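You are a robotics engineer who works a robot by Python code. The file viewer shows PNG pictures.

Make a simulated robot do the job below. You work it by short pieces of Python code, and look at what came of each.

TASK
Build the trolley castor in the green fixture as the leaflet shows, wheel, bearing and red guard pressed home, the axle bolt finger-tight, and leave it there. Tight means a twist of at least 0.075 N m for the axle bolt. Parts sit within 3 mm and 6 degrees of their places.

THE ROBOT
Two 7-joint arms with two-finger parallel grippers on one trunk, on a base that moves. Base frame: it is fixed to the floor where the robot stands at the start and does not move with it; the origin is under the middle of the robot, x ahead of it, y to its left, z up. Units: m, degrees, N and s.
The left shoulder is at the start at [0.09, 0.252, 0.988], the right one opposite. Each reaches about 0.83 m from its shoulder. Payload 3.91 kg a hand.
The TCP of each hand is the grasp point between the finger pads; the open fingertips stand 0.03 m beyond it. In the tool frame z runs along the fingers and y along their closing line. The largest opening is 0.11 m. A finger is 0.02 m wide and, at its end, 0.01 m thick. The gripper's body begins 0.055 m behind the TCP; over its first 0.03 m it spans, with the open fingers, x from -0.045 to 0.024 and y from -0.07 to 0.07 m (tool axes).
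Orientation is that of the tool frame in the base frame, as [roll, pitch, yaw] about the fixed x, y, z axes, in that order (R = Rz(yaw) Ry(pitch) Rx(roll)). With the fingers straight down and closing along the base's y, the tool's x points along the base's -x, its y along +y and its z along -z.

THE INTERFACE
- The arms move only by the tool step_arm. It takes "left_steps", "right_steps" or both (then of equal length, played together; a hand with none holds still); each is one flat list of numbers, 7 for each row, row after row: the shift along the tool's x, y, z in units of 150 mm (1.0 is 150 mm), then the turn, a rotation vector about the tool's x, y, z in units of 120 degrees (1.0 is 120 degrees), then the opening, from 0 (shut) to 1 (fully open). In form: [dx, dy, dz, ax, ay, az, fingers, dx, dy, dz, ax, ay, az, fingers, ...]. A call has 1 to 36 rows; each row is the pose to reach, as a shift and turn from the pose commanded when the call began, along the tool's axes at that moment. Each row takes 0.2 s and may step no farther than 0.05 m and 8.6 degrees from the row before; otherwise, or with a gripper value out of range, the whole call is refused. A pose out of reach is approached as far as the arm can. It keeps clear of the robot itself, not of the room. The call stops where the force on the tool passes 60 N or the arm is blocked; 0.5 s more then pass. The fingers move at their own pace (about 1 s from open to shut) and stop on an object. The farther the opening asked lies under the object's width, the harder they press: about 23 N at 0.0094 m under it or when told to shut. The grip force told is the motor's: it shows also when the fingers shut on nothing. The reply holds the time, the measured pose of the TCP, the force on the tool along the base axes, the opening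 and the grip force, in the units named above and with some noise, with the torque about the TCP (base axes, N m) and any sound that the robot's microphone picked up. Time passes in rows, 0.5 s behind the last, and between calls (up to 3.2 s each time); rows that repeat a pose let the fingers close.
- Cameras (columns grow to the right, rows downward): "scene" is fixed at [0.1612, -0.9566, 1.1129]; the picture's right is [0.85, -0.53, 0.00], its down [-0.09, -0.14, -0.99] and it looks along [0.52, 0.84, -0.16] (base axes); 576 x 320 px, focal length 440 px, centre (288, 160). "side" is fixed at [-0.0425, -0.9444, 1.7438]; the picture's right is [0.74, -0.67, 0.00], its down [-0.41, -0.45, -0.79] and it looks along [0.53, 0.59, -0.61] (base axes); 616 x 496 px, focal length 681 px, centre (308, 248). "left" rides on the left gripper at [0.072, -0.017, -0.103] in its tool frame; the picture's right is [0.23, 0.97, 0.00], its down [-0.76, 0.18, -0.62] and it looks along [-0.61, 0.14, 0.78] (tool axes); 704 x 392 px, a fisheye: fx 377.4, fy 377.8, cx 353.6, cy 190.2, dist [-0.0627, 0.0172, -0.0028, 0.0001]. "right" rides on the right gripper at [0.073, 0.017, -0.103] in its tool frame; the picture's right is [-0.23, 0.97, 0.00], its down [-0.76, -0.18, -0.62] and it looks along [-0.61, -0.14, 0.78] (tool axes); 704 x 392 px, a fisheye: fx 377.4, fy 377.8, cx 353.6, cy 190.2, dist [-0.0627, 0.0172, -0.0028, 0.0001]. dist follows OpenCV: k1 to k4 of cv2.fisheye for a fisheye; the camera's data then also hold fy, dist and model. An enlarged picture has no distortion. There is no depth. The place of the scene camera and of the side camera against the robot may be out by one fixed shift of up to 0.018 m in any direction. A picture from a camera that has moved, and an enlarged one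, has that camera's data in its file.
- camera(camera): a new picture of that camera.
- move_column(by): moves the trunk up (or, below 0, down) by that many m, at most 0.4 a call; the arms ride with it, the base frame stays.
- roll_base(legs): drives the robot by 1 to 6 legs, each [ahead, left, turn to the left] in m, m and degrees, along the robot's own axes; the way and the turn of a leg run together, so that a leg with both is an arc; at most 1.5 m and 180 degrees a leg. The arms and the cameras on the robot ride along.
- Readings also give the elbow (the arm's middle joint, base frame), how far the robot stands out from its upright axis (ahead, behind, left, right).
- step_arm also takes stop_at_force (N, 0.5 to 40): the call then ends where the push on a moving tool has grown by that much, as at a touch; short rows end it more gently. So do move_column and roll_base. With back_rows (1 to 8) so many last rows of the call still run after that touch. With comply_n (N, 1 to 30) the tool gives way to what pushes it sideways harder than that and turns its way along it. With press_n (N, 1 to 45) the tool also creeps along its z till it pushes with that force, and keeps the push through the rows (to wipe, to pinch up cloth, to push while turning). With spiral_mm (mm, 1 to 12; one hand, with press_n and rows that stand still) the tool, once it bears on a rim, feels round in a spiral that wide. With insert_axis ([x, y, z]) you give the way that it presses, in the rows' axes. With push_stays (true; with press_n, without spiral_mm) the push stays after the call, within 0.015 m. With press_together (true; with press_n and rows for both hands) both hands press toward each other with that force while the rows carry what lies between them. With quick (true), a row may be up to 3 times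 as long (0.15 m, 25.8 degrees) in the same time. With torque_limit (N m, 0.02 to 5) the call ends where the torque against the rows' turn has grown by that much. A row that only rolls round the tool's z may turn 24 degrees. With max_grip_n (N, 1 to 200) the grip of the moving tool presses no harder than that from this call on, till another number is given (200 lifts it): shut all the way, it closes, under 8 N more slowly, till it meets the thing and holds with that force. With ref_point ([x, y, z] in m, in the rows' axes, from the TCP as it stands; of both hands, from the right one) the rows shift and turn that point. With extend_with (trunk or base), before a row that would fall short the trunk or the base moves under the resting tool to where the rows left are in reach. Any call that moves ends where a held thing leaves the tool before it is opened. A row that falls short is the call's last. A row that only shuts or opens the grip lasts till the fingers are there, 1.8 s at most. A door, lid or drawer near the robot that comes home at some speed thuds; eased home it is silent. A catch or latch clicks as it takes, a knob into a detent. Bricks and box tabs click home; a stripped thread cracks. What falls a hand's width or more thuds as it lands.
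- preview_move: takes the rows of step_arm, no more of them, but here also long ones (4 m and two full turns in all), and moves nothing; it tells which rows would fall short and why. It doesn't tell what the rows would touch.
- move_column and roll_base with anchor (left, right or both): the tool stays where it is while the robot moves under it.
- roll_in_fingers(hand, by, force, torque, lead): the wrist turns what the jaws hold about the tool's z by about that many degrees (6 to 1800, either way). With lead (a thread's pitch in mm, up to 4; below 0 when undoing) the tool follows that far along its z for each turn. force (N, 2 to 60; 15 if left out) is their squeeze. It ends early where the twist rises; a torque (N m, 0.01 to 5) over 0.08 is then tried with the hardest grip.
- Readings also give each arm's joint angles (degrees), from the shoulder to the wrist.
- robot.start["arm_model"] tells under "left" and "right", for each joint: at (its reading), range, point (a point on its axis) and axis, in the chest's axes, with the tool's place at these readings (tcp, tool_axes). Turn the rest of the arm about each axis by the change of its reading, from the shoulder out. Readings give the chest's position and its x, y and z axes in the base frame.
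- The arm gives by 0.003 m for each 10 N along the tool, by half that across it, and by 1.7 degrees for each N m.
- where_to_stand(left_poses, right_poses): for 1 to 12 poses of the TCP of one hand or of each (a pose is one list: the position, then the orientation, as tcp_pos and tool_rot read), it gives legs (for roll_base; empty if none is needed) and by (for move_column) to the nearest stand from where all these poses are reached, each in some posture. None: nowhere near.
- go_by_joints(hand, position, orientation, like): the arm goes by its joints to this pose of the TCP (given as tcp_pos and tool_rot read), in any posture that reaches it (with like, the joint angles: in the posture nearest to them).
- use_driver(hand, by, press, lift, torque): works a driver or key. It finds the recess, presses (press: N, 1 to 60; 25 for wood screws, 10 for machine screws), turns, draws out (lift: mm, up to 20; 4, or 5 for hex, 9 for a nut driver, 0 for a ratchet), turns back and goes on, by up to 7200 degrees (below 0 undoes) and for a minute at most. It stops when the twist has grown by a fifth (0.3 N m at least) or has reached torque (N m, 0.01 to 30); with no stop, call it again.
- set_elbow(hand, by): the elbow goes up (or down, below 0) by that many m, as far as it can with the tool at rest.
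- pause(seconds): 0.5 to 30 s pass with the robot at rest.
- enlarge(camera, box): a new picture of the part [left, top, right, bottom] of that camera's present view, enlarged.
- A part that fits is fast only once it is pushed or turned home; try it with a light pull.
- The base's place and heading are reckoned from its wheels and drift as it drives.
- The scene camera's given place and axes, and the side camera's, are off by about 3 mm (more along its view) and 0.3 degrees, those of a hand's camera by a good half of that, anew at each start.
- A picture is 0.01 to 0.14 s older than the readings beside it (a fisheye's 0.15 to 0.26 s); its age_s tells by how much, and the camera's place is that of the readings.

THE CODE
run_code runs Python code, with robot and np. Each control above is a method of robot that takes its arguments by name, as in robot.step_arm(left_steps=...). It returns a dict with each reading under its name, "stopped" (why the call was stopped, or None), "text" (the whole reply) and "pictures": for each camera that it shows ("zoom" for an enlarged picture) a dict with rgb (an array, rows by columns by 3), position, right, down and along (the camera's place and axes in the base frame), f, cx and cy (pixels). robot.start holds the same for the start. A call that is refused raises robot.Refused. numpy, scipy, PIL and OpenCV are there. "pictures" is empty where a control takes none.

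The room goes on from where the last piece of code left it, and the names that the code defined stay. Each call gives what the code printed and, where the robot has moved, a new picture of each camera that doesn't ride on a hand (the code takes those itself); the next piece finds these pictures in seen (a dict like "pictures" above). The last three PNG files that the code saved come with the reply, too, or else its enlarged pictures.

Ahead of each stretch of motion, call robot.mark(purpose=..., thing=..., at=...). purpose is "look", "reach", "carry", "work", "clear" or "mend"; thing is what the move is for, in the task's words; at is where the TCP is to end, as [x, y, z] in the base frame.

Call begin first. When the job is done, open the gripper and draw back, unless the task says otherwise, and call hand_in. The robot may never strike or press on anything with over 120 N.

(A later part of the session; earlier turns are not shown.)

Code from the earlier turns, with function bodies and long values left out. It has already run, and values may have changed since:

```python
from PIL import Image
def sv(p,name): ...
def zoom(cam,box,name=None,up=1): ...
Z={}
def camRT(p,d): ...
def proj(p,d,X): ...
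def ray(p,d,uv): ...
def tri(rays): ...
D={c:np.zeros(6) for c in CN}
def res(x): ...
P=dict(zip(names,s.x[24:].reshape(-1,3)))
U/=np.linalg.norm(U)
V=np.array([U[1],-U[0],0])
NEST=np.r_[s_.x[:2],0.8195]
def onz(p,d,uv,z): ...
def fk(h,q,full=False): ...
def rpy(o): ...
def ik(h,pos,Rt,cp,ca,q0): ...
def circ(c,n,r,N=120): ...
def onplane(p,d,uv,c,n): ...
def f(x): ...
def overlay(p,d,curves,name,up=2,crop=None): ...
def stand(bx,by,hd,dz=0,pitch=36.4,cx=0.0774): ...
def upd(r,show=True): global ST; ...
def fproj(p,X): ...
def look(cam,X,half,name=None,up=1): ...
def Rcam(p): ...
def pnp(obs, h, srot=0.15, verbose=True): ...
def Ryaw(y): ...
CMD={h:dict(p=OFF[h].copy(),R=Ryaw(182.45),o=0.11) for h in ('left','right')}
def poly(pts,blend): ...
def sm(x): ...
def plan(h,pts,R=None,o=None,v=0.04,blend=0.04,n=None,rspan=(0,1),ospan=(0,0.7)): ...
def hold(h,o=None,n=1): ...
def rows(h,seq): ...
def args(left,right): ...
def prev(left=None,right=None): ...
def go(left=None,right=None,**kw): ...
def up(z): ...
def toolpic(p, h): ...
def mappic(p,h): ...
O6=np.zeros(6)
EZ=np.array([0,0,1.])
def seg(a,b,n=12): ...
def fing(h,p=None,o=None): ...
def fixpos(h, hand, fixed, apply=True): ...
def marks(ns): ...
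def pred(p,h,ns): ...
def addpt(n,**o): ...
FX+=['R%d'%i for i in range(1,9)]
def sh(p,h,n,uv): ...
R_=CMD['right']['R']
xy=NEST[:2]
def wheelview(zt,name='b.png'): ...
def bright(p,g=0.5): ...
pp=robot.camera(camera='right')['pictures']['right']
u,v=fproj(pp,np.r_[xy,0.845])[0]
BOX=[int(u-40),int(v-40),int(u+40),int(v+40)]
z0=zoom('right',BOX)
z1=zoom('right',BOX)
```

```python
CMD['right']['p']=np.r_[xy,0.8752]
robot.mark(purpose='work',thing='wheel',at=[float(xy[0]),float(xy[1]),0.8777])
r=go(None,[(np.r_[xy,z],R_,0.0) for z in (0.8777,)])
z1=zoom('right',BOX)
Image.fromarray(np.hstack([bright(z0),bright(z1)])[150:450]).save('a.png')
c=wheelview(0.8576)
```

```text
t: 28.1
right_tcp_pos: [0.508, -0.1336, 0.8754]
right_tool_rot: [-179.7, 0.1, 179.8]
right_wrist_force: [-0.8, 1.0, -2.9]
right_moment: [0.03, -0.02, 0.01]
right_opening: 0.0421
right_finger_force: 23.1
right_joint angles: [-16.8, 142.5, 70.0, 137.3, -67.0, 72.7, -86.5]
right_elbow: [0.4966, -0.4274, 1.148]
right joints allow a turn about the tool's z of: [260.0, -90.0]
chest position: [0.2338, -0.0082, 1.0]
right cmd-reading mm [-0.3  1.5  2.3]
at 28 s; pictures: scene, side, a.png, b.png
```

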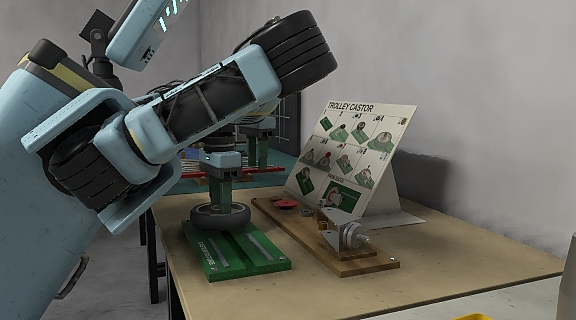

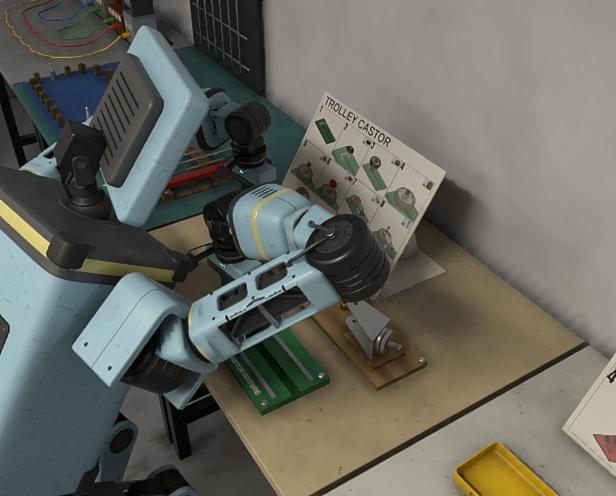

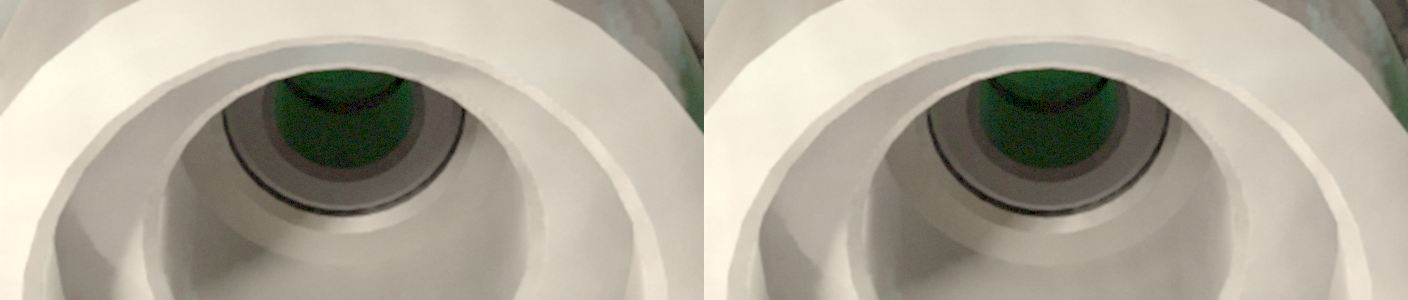

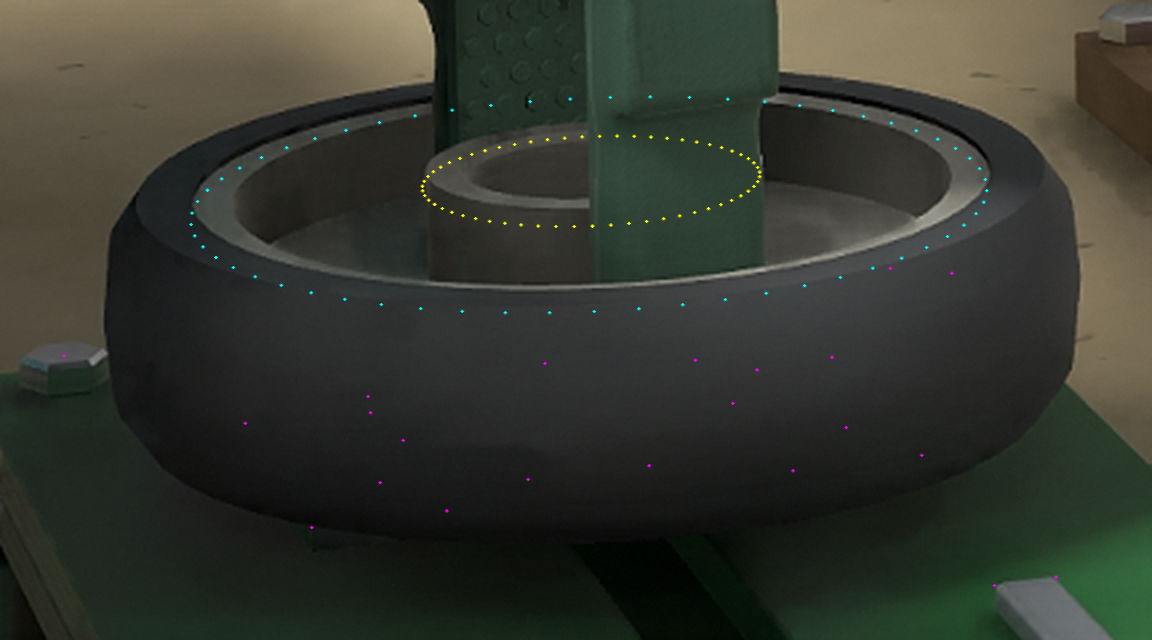

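```python
robot.mark(purpose='clear',thing='wheel',at=[float(xy[0]),float(xy[1]),0.8748])
r=go(None,[(np.r_[xy,0.8748],R_,0.0),(np.r_[xy,0.8748],R_,0.056)])
tg=P['spacer']+up(0.042)
sr=plan('right',[np.r_[xy,0.935],np.r_[tg[:2],0.935],tg],R=Ryaw(210),o=0.032,blend=0.035,rspan=(0.15,0.75),ospan=(0.35,0.7))
t=robot.preview_move(**args(None,sr))['text']; print(len(sr),t)
if t.startswith('every row'):
    robot.mark(purpose='reach',thing='spacer',at=list(map(float,tg)))
    r=go(None,sr)
    S=P['spacer']; cs=[circ(S,EZ,0.0095,30),circ(S-up(0.016),EZ,0.0095,30),marks(['fk_top','fk_low','bolt'])]
    b=look('right',S,0.05); overlay(mappic(b,'right'),O6,cs,'a.png'); pred(b,'right',['spacer','fk_top','fk_low','bolt'])
    c=look('scene',S+up(0.01),0.035); overlay(c,D['scene'],fing('right')+cs,'b.png')
    cw=wheelview(0.8576,'c.png')
```

```text
t: 28.8
right_tcp_pos: [0.5079, -0.1332, 0.873]
right_tool_rot: [-179.8, 0.1, 179.8]
right_wrist_force: [-0.4, 0.4, 1.2]
right_moment: [0.05, 0.03, -0.01]
right_opening: 0.0562
right_finger_force: 0.1
right_joint angles: [-17.0, 142.5, 69.7, 137.4, -67.4, 72.3, -86.3]
right_elbow: [0.4983, -0.4277, 1.1476]
right joints allow a turn about the tool's z of: [260.0, -90.0]
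chest position: [0.2337, -0.0081, 1.0001]
right cmd-reading mm [-0.2  1.1  1.8]
12 every row is in reach
t: 31.6
right_tcp_pos: [0.6873, -0.2463, 0.8687]
right_tool_rot: [179.9, 0.0, -150.1]
right_wrist_force: [0.3, -0.4, 0.8]
right_moment: [-0.01, -0.01, 0.02]
right_opening: 0.031
right_finger_force: 0.0
right_joint angles: [-27.5, 131.1, 68.1, 105.6, -74.1, 84.0, -154.9]
right_elbow: [0.4888, -0.4787, 1.0829]
right joints allow a turn about the tool's z of: [340.0, -20.0]
chest position: [0.2338, -0.0082, 1.0001]
right cmd-reading mm [0.6 0.6 0.9]
{'spacer': (706, 762), 'fk_low': (150, 299), 'bolt': (1055, 1397)}
at 32 s; pictures: scene, side, a.png, b.png, c.png
```

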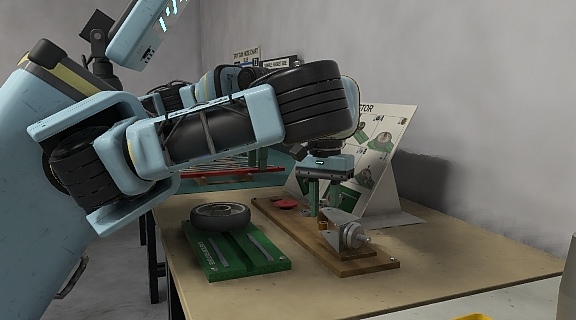

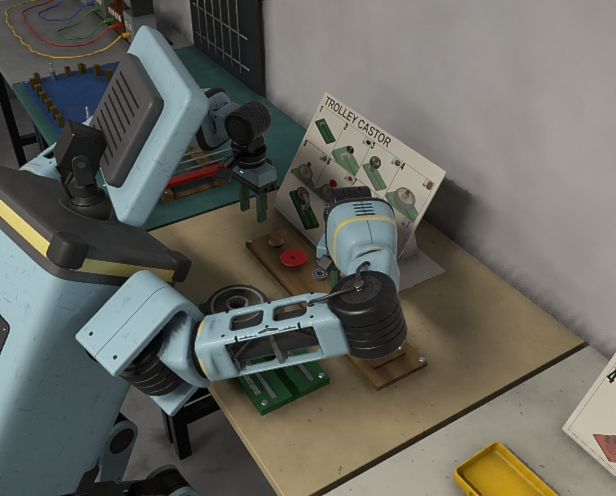

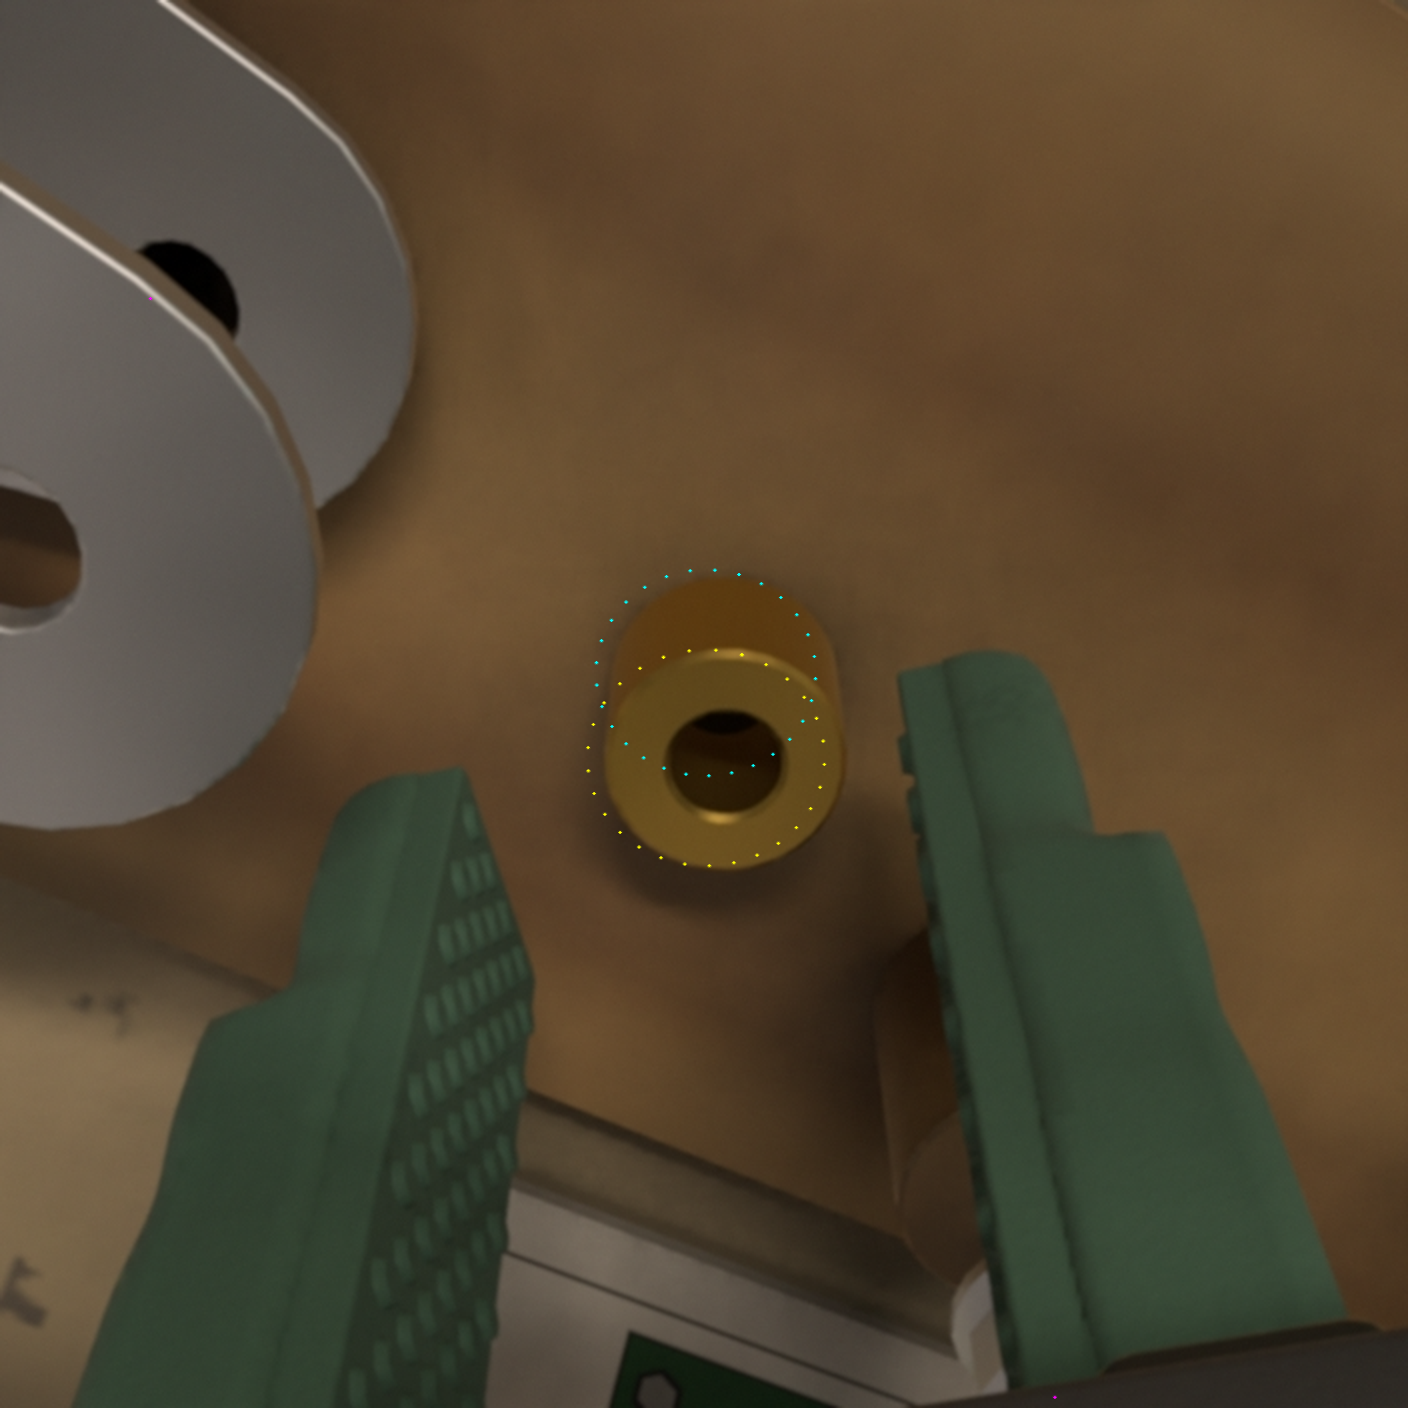

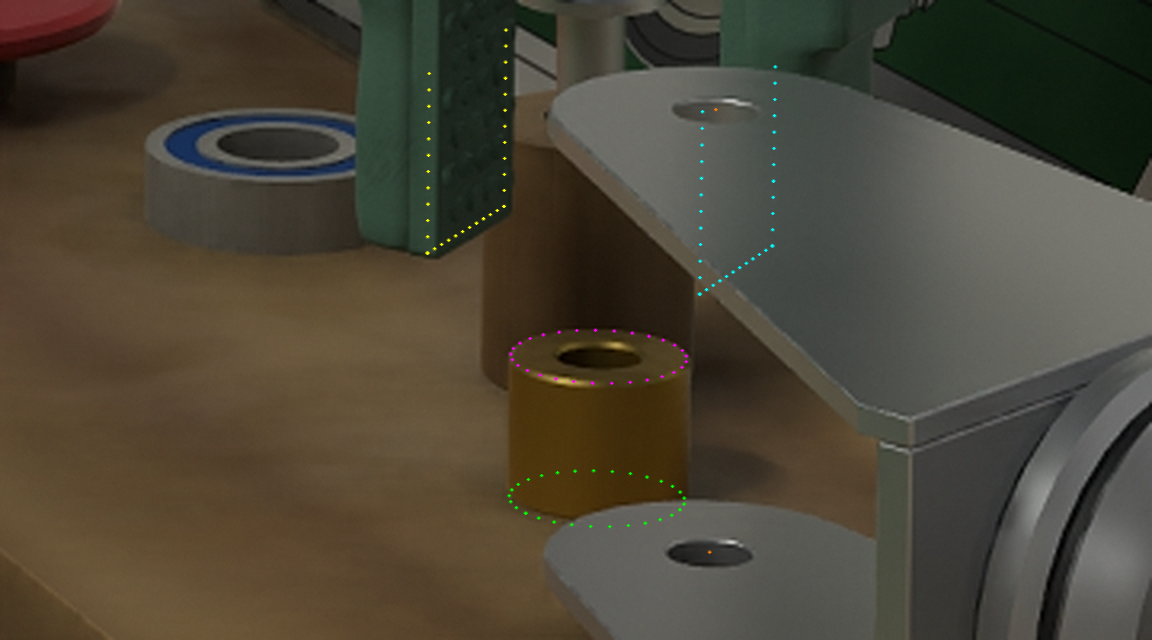

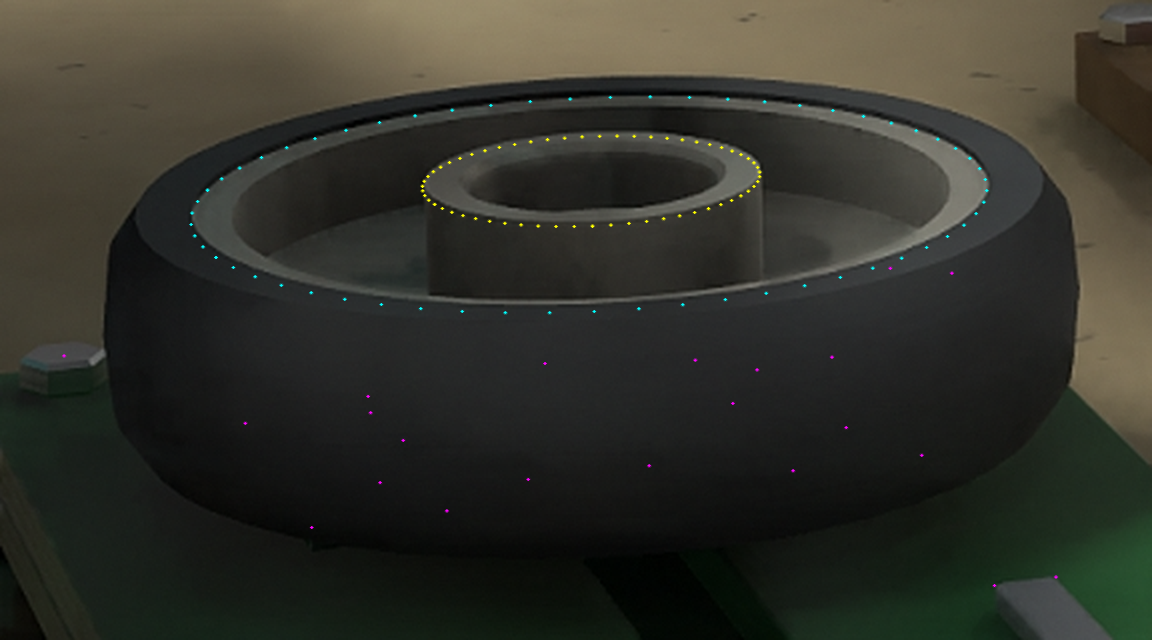

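```python
fixpos('right',[(b,S,(20,2))],[(c,(11,6))])
tg=S+up(0.03-0.0044)
robot.mark(purpose='reach',thing='spacer',at=list(map(float,tg)))
sr=plan('right',[tg],v=0.009); sr+=[(tg,sr[-1][1],0.0)]
r=go(None,sr)
b=look('right',S,0.03); i1=overlay(mappic(b,'right'),O6,cs+fing('right'),'a.png')
c=look('scene',S+up(0.0),0.03); overlay(c,D['scene'],fing('right')+cs,'b.png');
HUB=np.r_[xy,0.8581]
s_=look('side',HUB,0.06); overlay(s_,D['side'],[circ(HUB,EZ,0.0216,60),circ(HUB-up(0.0025),EZ,0.0507,60),marks(FX)],'c.png');
```

```text
right actual-believed mm [ 0.4 -1.5 -0.3] res [-0.3  0.3  0.5 -0.2]
t: 33.0
right_tcp_pos: [0.6868, -0.2447, 0.8521]
right_tool_rot: [179.9, 0.0, -150.1]
right_wrist_force: [0.0, -0.2, -0.3]
right_moment: [0.02, 0.02, 0.01]
right_opening: 0.0184
right_finger_force: 22.8
right_joint angles: [-28.8, 131.3, 67.0, 106.2, -75.4, 82.0, -154.4]
right_elbow: [0.49, -0.4803, 1.0765]
right joints allow a turn about the tool's z of: [330.0, -20.0]
chest position: [0.2337, -0.0081, 1.0001]
right cmd-reading mm [ 1.1 -1.   1.1]
at 33 s; pictures: scene, side, a.png, b.png, c.png
```

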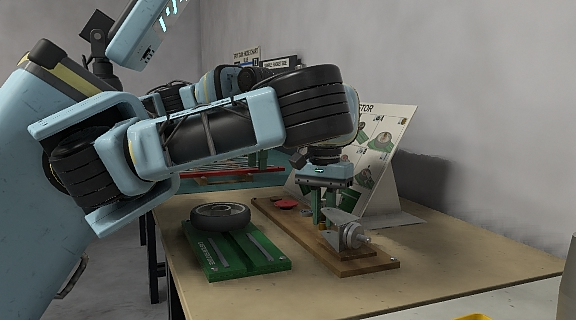

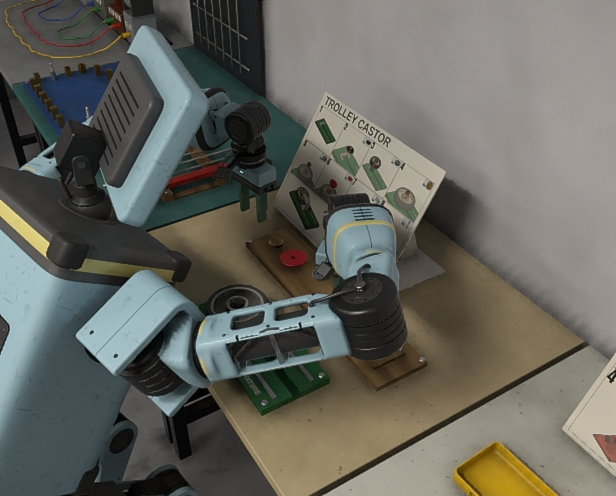

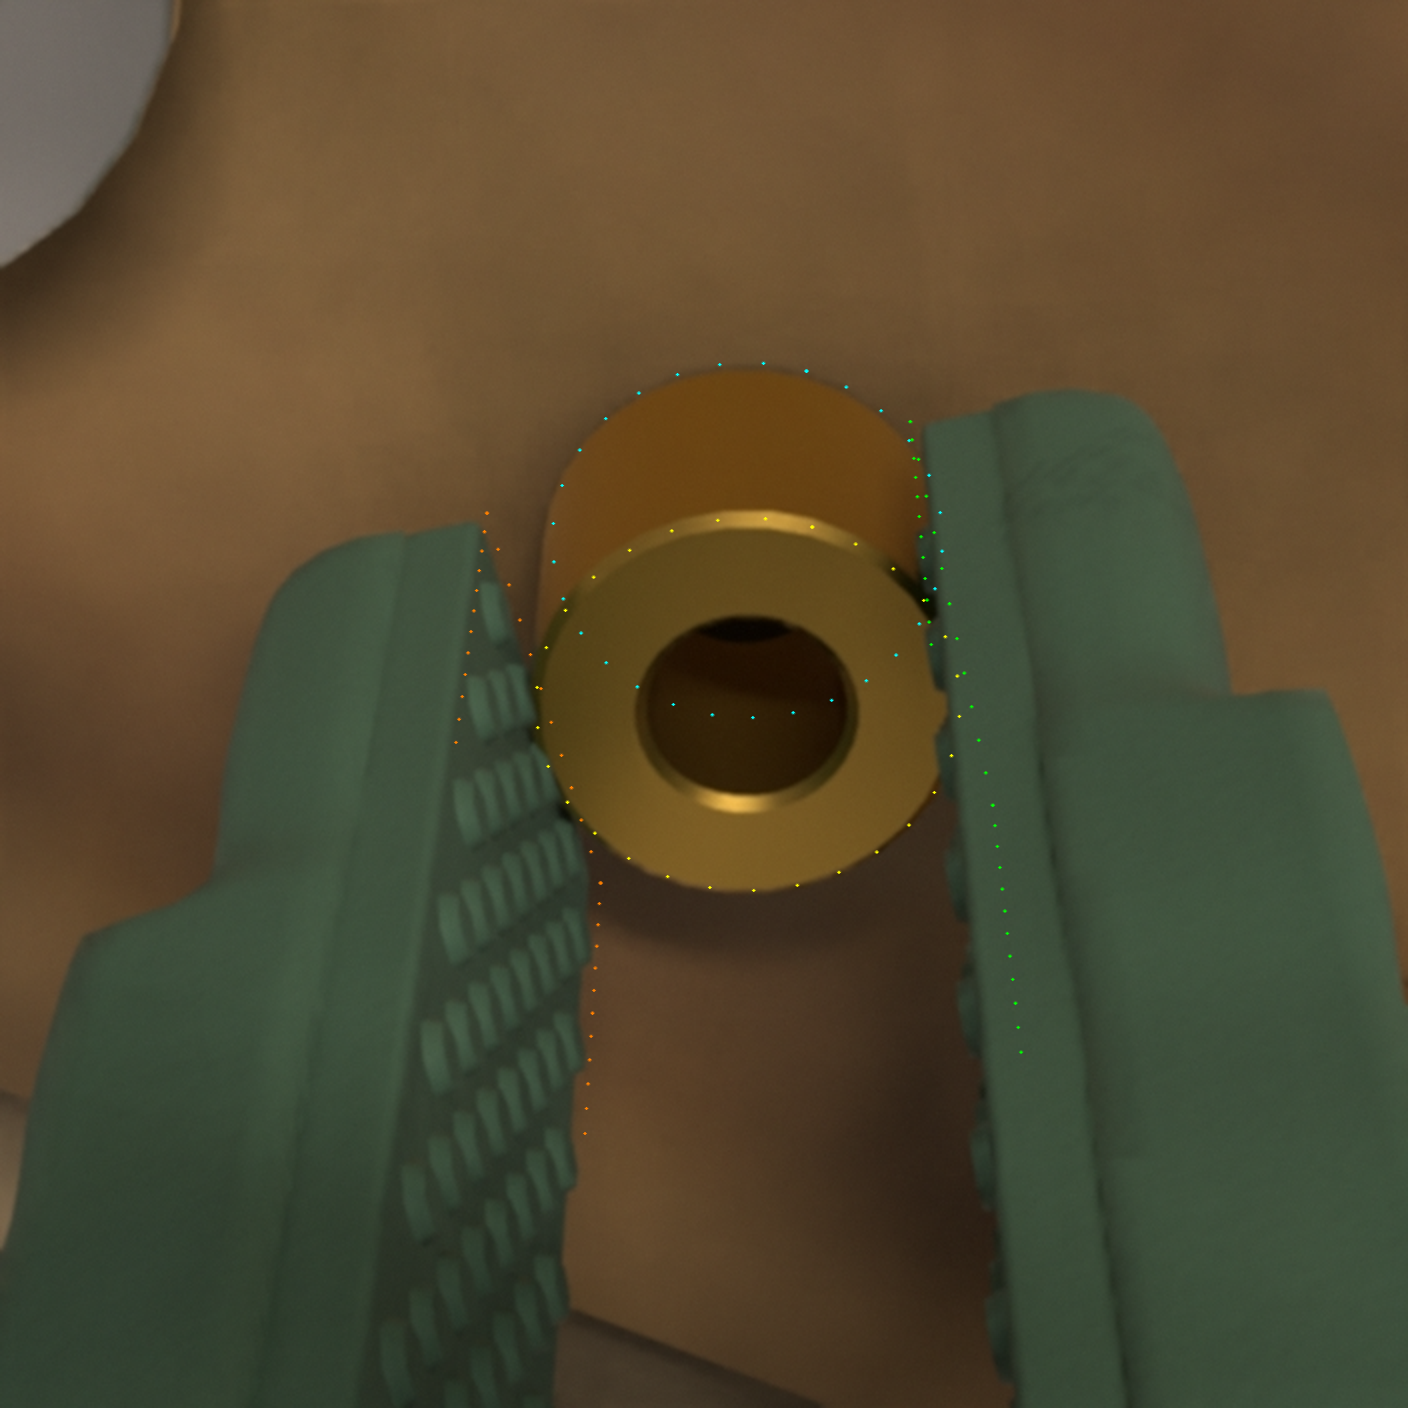

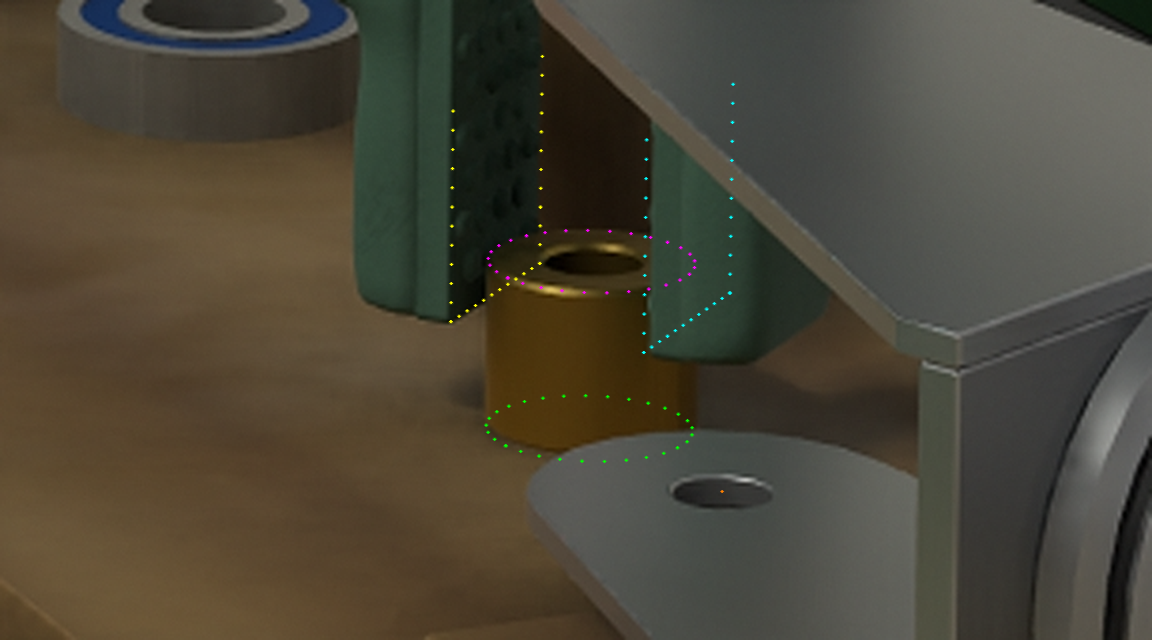

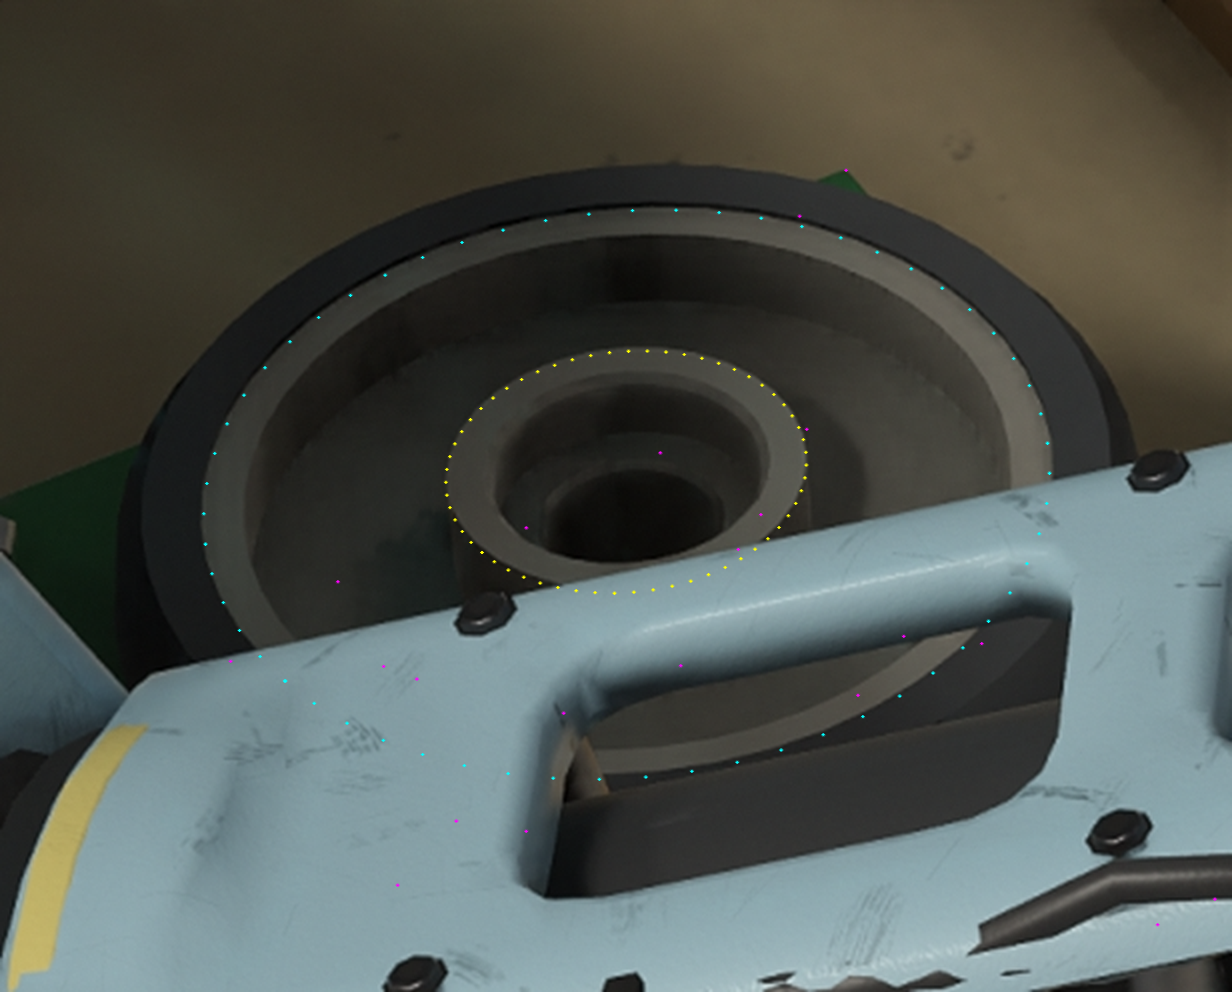

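```python
HUB=np.r_[xy+[0.0002,0.0004],0.8582]
tg=np.r_[HUB[:2]+[0.0004,-0.0015],0.9025]
sr=plan('right',[np.r_[S[:2],0.935],np.r_[tg[:2],0.935],tg],blend=[0.035,0.03],v=0.036)
t=robot.preview_move(**args(None,sr))['text']; print(len(sr),t)
if t.startswith('every row'):
    robot.mark(purpose='carry',thing='spacer',at=list(map(float,tg)))
    r=go(None,sr); CMD['right']['p']=np.r_[HUB[:2],0.9025]
    st=CMD['right']['p']-up(0.0256)
    hubc=[circ(HUB,EZ,0.0215,60),circ(HUB-up(0.0025),EZ,0.0507,60)]
    cs=hubc+[circ(st,EZ,0.0095,30),circ(st-up(0.016),EZ,0.0095,30)]
    b=look('right',HUB,0.04); overlay(mappic(b,'right'),O6,cs,'a.png')
    c=look('scene',HUB+up(0.008),0.025); overlay(c,D['scene'],cs+fing('right'),'b.png')
```

```text
13 every row is in reach
t: 36.0
right_tcp_pos: [0.5089, -0.1321, 0.9001]
right_tool_rot: [179.8, -0.1, -150.1]
right_wrist_force: [0.9, -0.9, -0.7]
right_moment: [-0.02, 0.03, 0.0]
right_opening: 0.0184
right_finger_force: 22.3
right_joint angles: [-18.3, 140.9, 76.1, 135.7, -63.9, 77.8, -117.1]
right_elbow: [0.493, -0.4395, 1.1424]
right joints allow a turn about the tool's z of: [290.0, -60.0]
chest position: [0.2317, -0.0084, 1.0005]
right cmd-reading mm [-0.6 -1.1  2.4]
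at 36 s; pictures: scene, side, a.png, b.png
```

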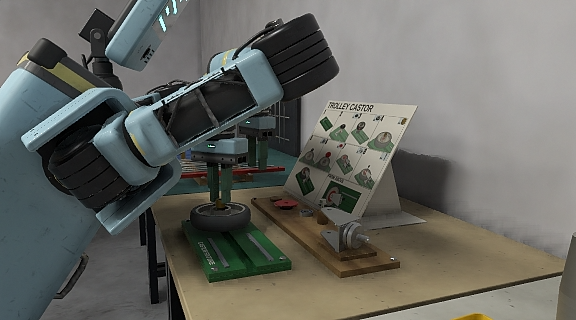

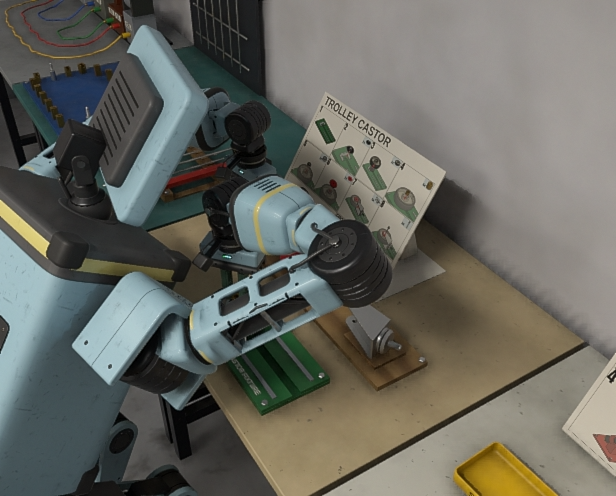

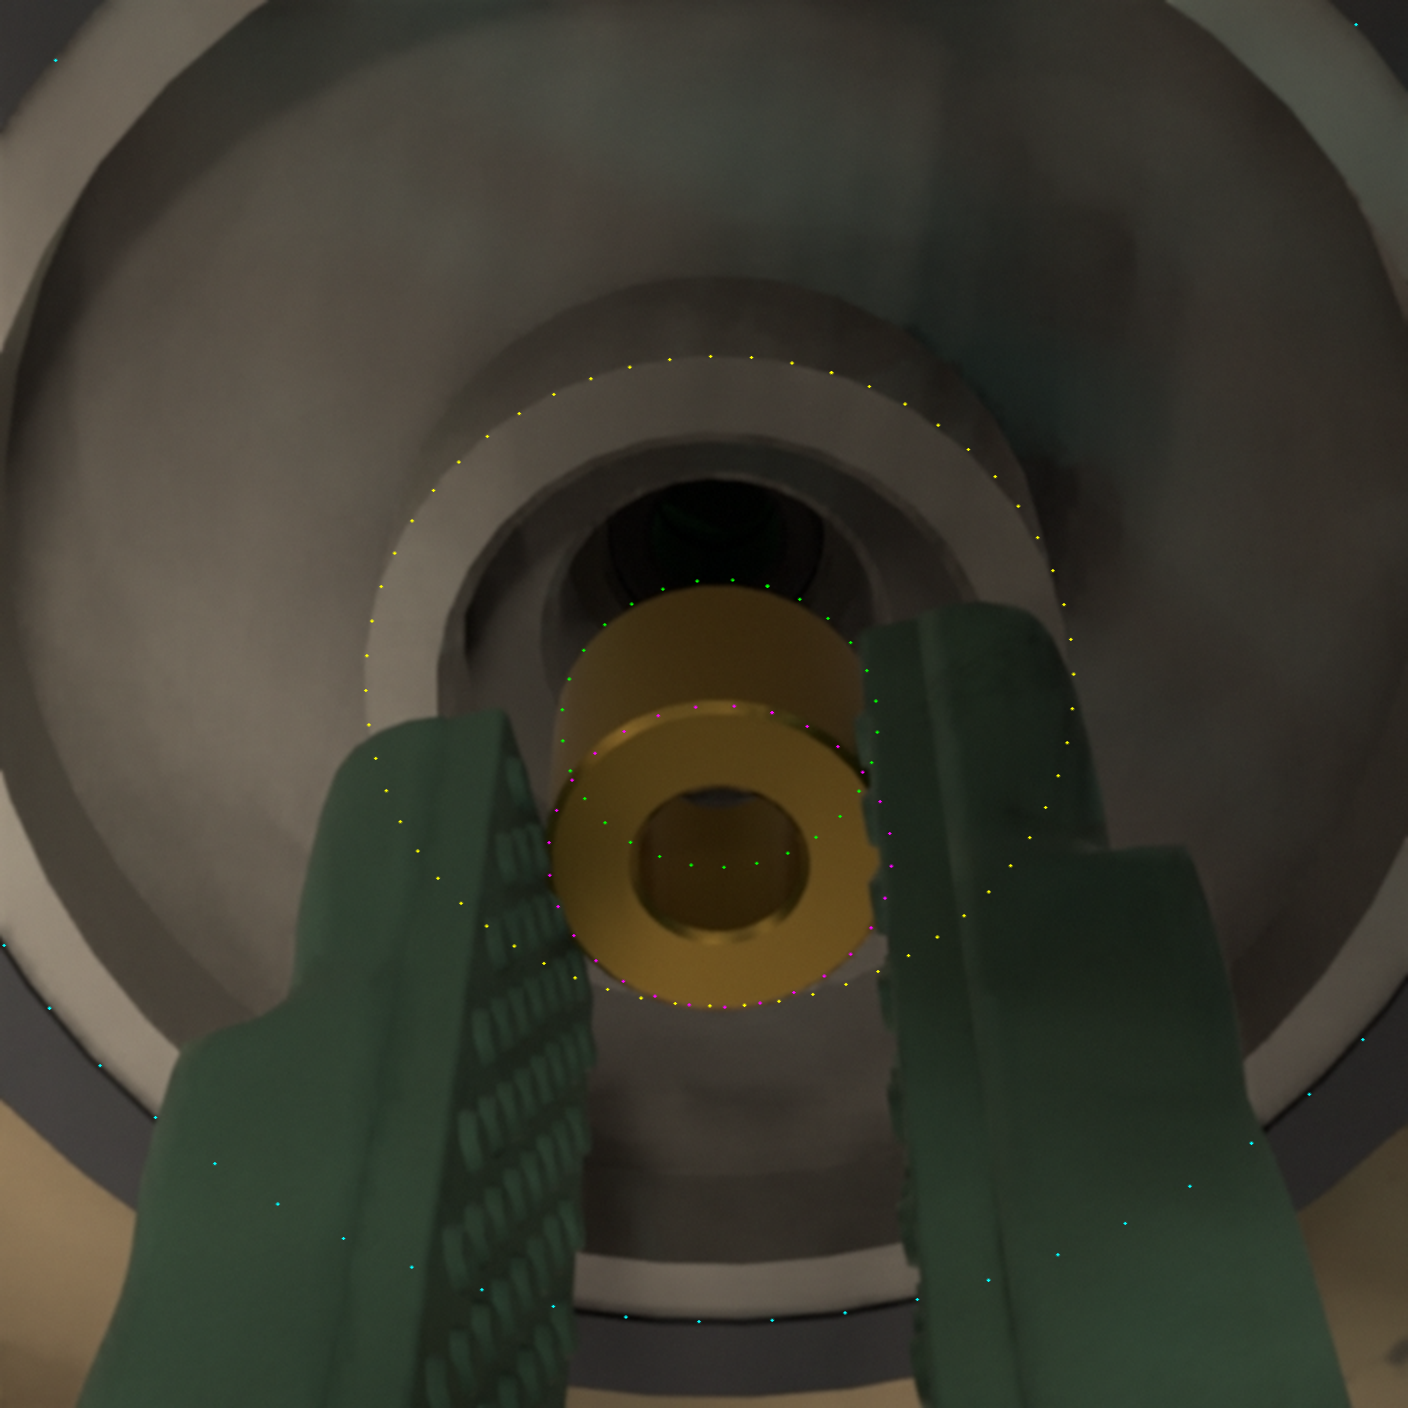

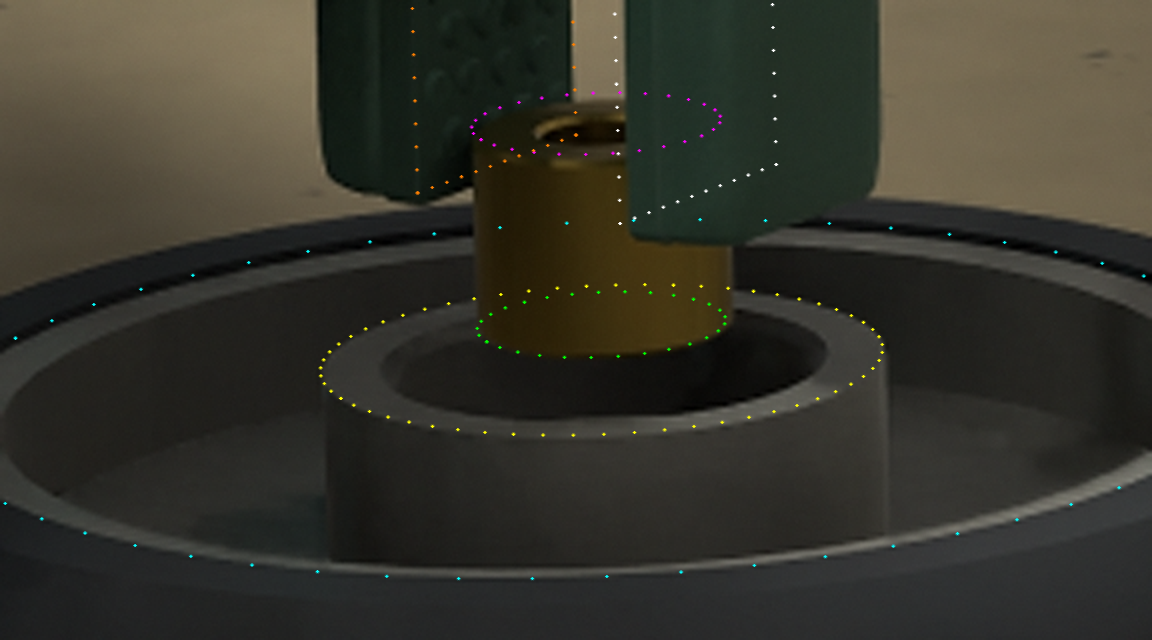

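```python
fixpos('right',[(b,HUB,(0,0))],[(c,(3,9))])
R_=CMD['right']['R']
robot.mark(purpose='carry',thing='spacer',at=[float(HUB[0]),float(HUB[1]),0.8887])
r=go(None,[(np.r_[HUB[:2],z],R_,0.0) for z in (0.8990,0.8955,0.8925,0.8903,0.8887)],stop_at_force=5)
st=CMD['right']['p']-up(0.0256); cs=hubc+[circ(st,EZ,0.0095,30),circ(st-up(0.016),EZ,0.0095,30)]
b=look('right',HUB,0.03); b['rgb']=bright(b,0.7); overlay(mappic(b,'right'),O6,cs,'a.png',1)
c=look('scene',HUB+up(0.008),0.025); overlay(c,D['scene'],cs+fing('right'),'b.png');
```

```text
right actual-believed mm [ 0.3  0.1 -0.8] res [-0.3  0.5  0.6 -0.3]
t: 37.3
right_tcp_pos: [0.5066, -0.1319, 0.8877]
right_tool_rot: [180.0, 0.0, -150.0]
right_wrist_force: [0.1, -0.3, -0.9]
right_moment: [-0.01, -0.02, 0.0]
right_opening: 0.0184
right_finger_force: 22.8
right_joint angles: [-19.2, 141.1, 74.7, 136.6, -66.0, 76.4, -116.3]
right_elbow: [0.5002, -0.4354, 1.138]
right joints allow a turn about the tool's z of: [290.0, -60.0]
chest position: [0.2317, -0.0083, 1.0005]
right cmd-reading mm [1.3 0.2 1. ]
at 37 s; pictures: scene, side, a.png, b.png
```

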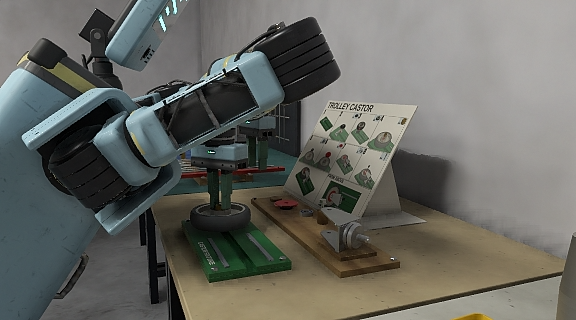

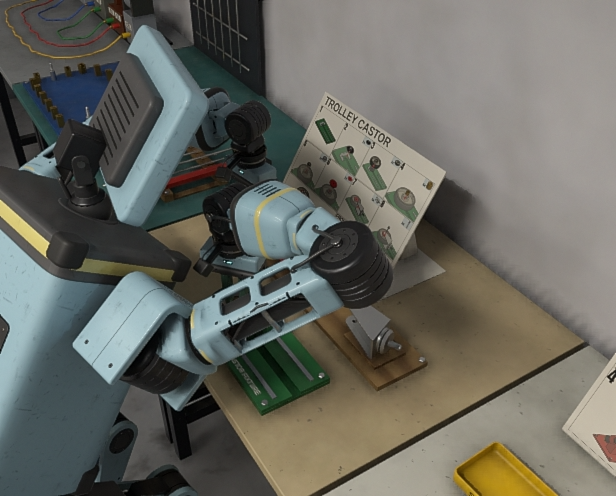

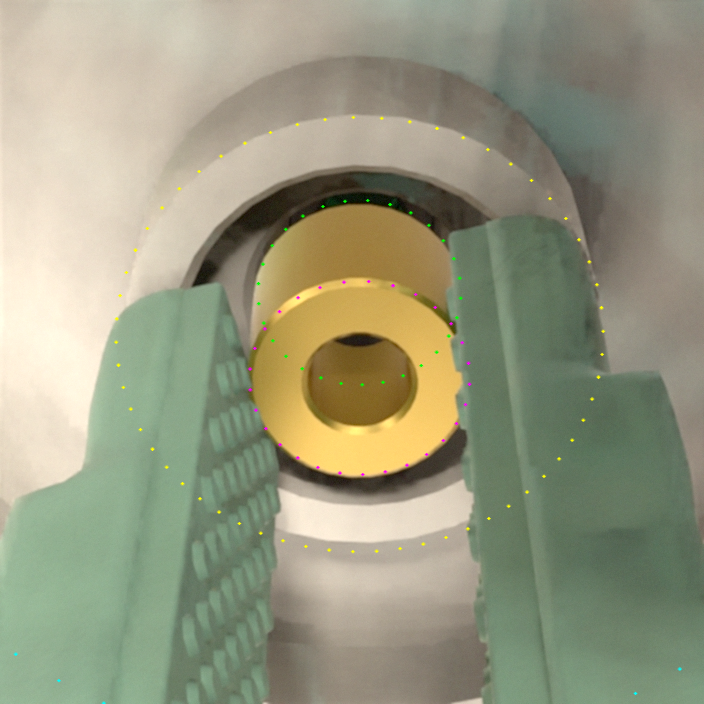

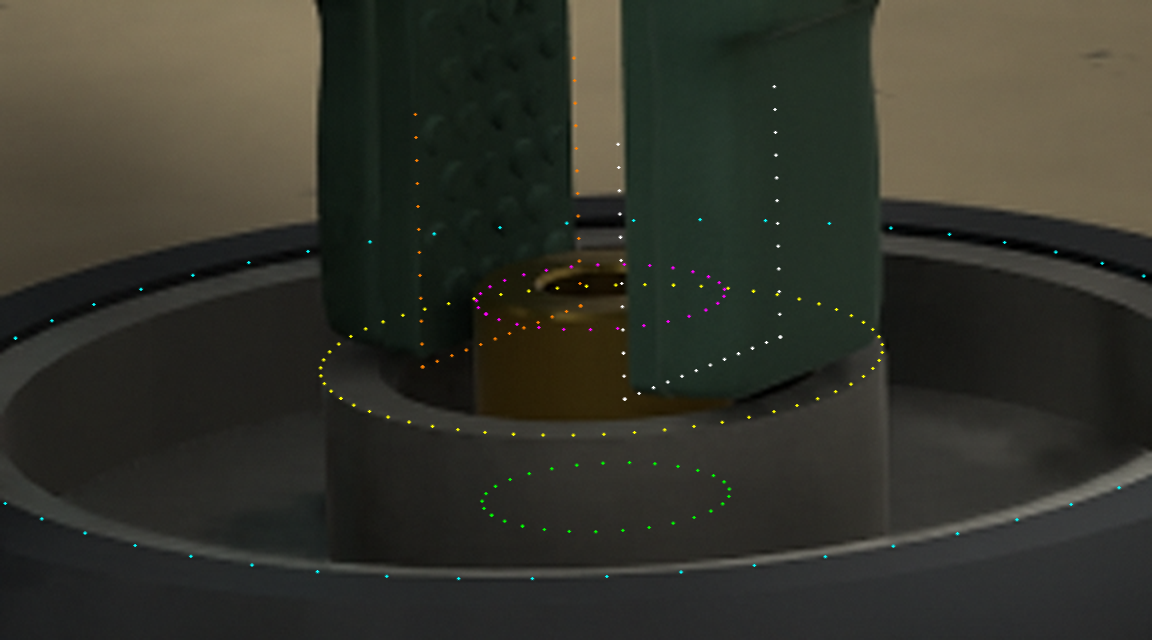

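```python
tg=np.r_[HUB[:2]+[0.0002,0],0.8875]
robot.mark(purpose='carry',thing='spacer',at=list(map(float,tg)))
r=go(None,[(tg,R_,0.0),(tg,R_,0.026)])
st=HUB-up(0.0095); cs=hubc+[circ(st,EZ,0.0095,30)]
b=look('right',HUB,0.03); b['rgb']=bright(b,0.7); overlay(mappic(b,'right'),O6,cs,'a.png',1);
```

```text
t: 38.2
right_tcp_pos: [0.5066, -0.1321, 0.8872]
right_tool_rot: [180.0, 0.1, -150.0]
right_wrist_force: [-0.1, -0.6, 3.2]
right_moment: [-0.03, -0.02, 0.02]
right_opening: 0.0269
right_finger_force: 0.9
right_joint angles: [-19.3, 141.2, 74.6, 136.6, -66.2, 76.3, -116.2]
right_elbow: [0.5002, -0.4354, 1.138]
right joints allow a turn about the tool's z of: [290.0, -60.0]
chest position: [0.2315, -0.0083, 1.0005]
right cmd-reading mm [1.5 0.4 0.3]
at 38 s; pictures: scene, side, a.png
```

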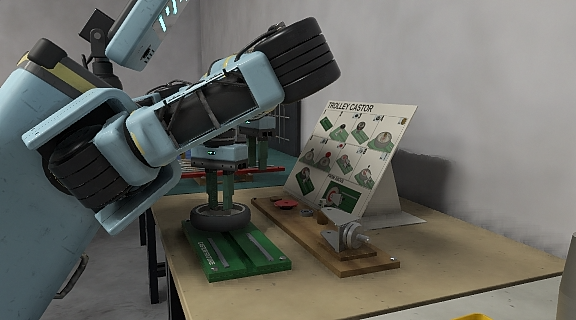

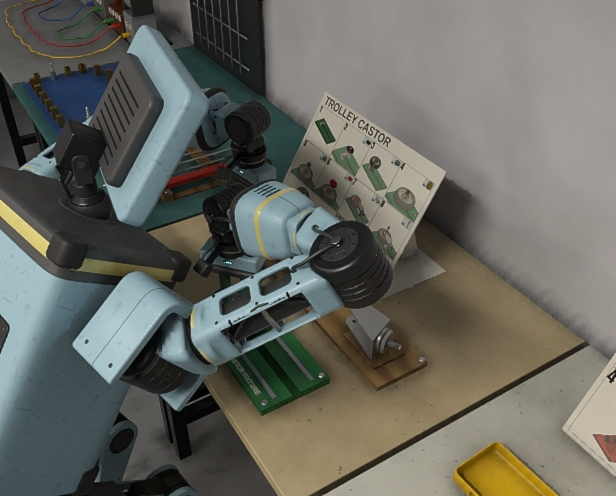

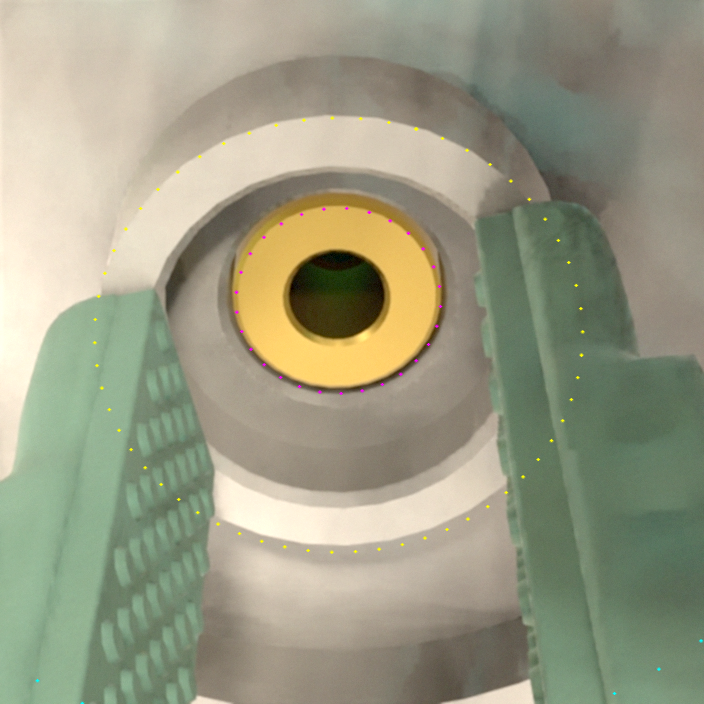

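```python
zf=0.8697
def uvh(X): d=X-P['fk_top']; return np.round([d@U*1000,d@V*1000],1)
for k,d_,pts in (('r4',D['right2'],[(359,971),(387,958),(950,1031),(1040,1115),(965,1198),(562,1258)]),('l6',D['left2'],[(216,392),(245,394),(770,690),(805,825),(444,730)]),('s2',D['side'],[(604,577),(578,569),(387,288),(743,411),(505,238)])):
    print(k,[tuple(uvh(onz(Z[k],d_,np.array(q)/2,zf)).tolist()) for q in pts])
n1=onz(Z['r4'],D['right2'],np.array((387,958))/2,zf); n2=onz(Z['r4'],D['right2'],np.array((950,1031))/2,zf)
e=(n2-n1)/np.linalg.norm(n2-n1); nn=np.array([e[1],-e[0],0]); wid=(P['fk_cF']-n1)@nn
FG=P['fk_cF']-nn*wid/2-e*0.002; FG[2]=zf
FYAW=np.degrees(np.arctan2(e[1],e[0])); print('width',wid,'grip',FG,uvh(FG),FYAW,Ryaw(FYAW))
B=P['bearing']
sr=plan('right',[np.r_[HUB[:2],0.95],np.r_[FG[:2],0.95],FG+up(0.05)],R=Ryaw(FYAW),o=0.07,blend=0.03,rspan=(0.08,1),ospan=(0.3,0.9),n=27)
sl=hold('left',None,13)+plan('left',[np.r_[B[:2],0.915],B+up(0.042)],blend=0.04,n=14)
prev(sl,sr)
```

```text
r4 [(-96.3, -28.9), (-91.2, -31.3), (1.9, -16.8), (16.9, -0.2), (3.2, 16.8), (-70.3, 29.2)]
l6 [(-96.0, -29.1), (-90.6, -31.3), (1.9, -15.1), (5.6, 16.0), (-70.3, 29.1)]
s2 [(-96.3, -28.1), (-91.4, -31.5), (4.7, -15.5), (-70.8, 28.9), (4.4, 17.3)]
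width 0.05659432680452872 grip [ 0.6556 -0.3607  0.8697] [-68.1   0.9] 70.85023022591308 [[ 0.328   0.9447  0.    ]
 [ 0.9447 -0.328  -0.    ]
 [ 0.      0.     -1.    ]]
left hand would fall short: row 22, 23, 24, 25, 26, 27 (row 22: the arm would meet the robot's body; short by 0.022 m and 0.0 degrees; no clear posture reaches the last pose from here; it does with the base 0.1 m ahead and 0.0 to the left; it does with the tool turned by [-15.0, 0.0, 0.0] degrees about the base axes; with extend_with the robot looks for a place from which the rows are in reach)
at 38 s; pictures: scene, side
```

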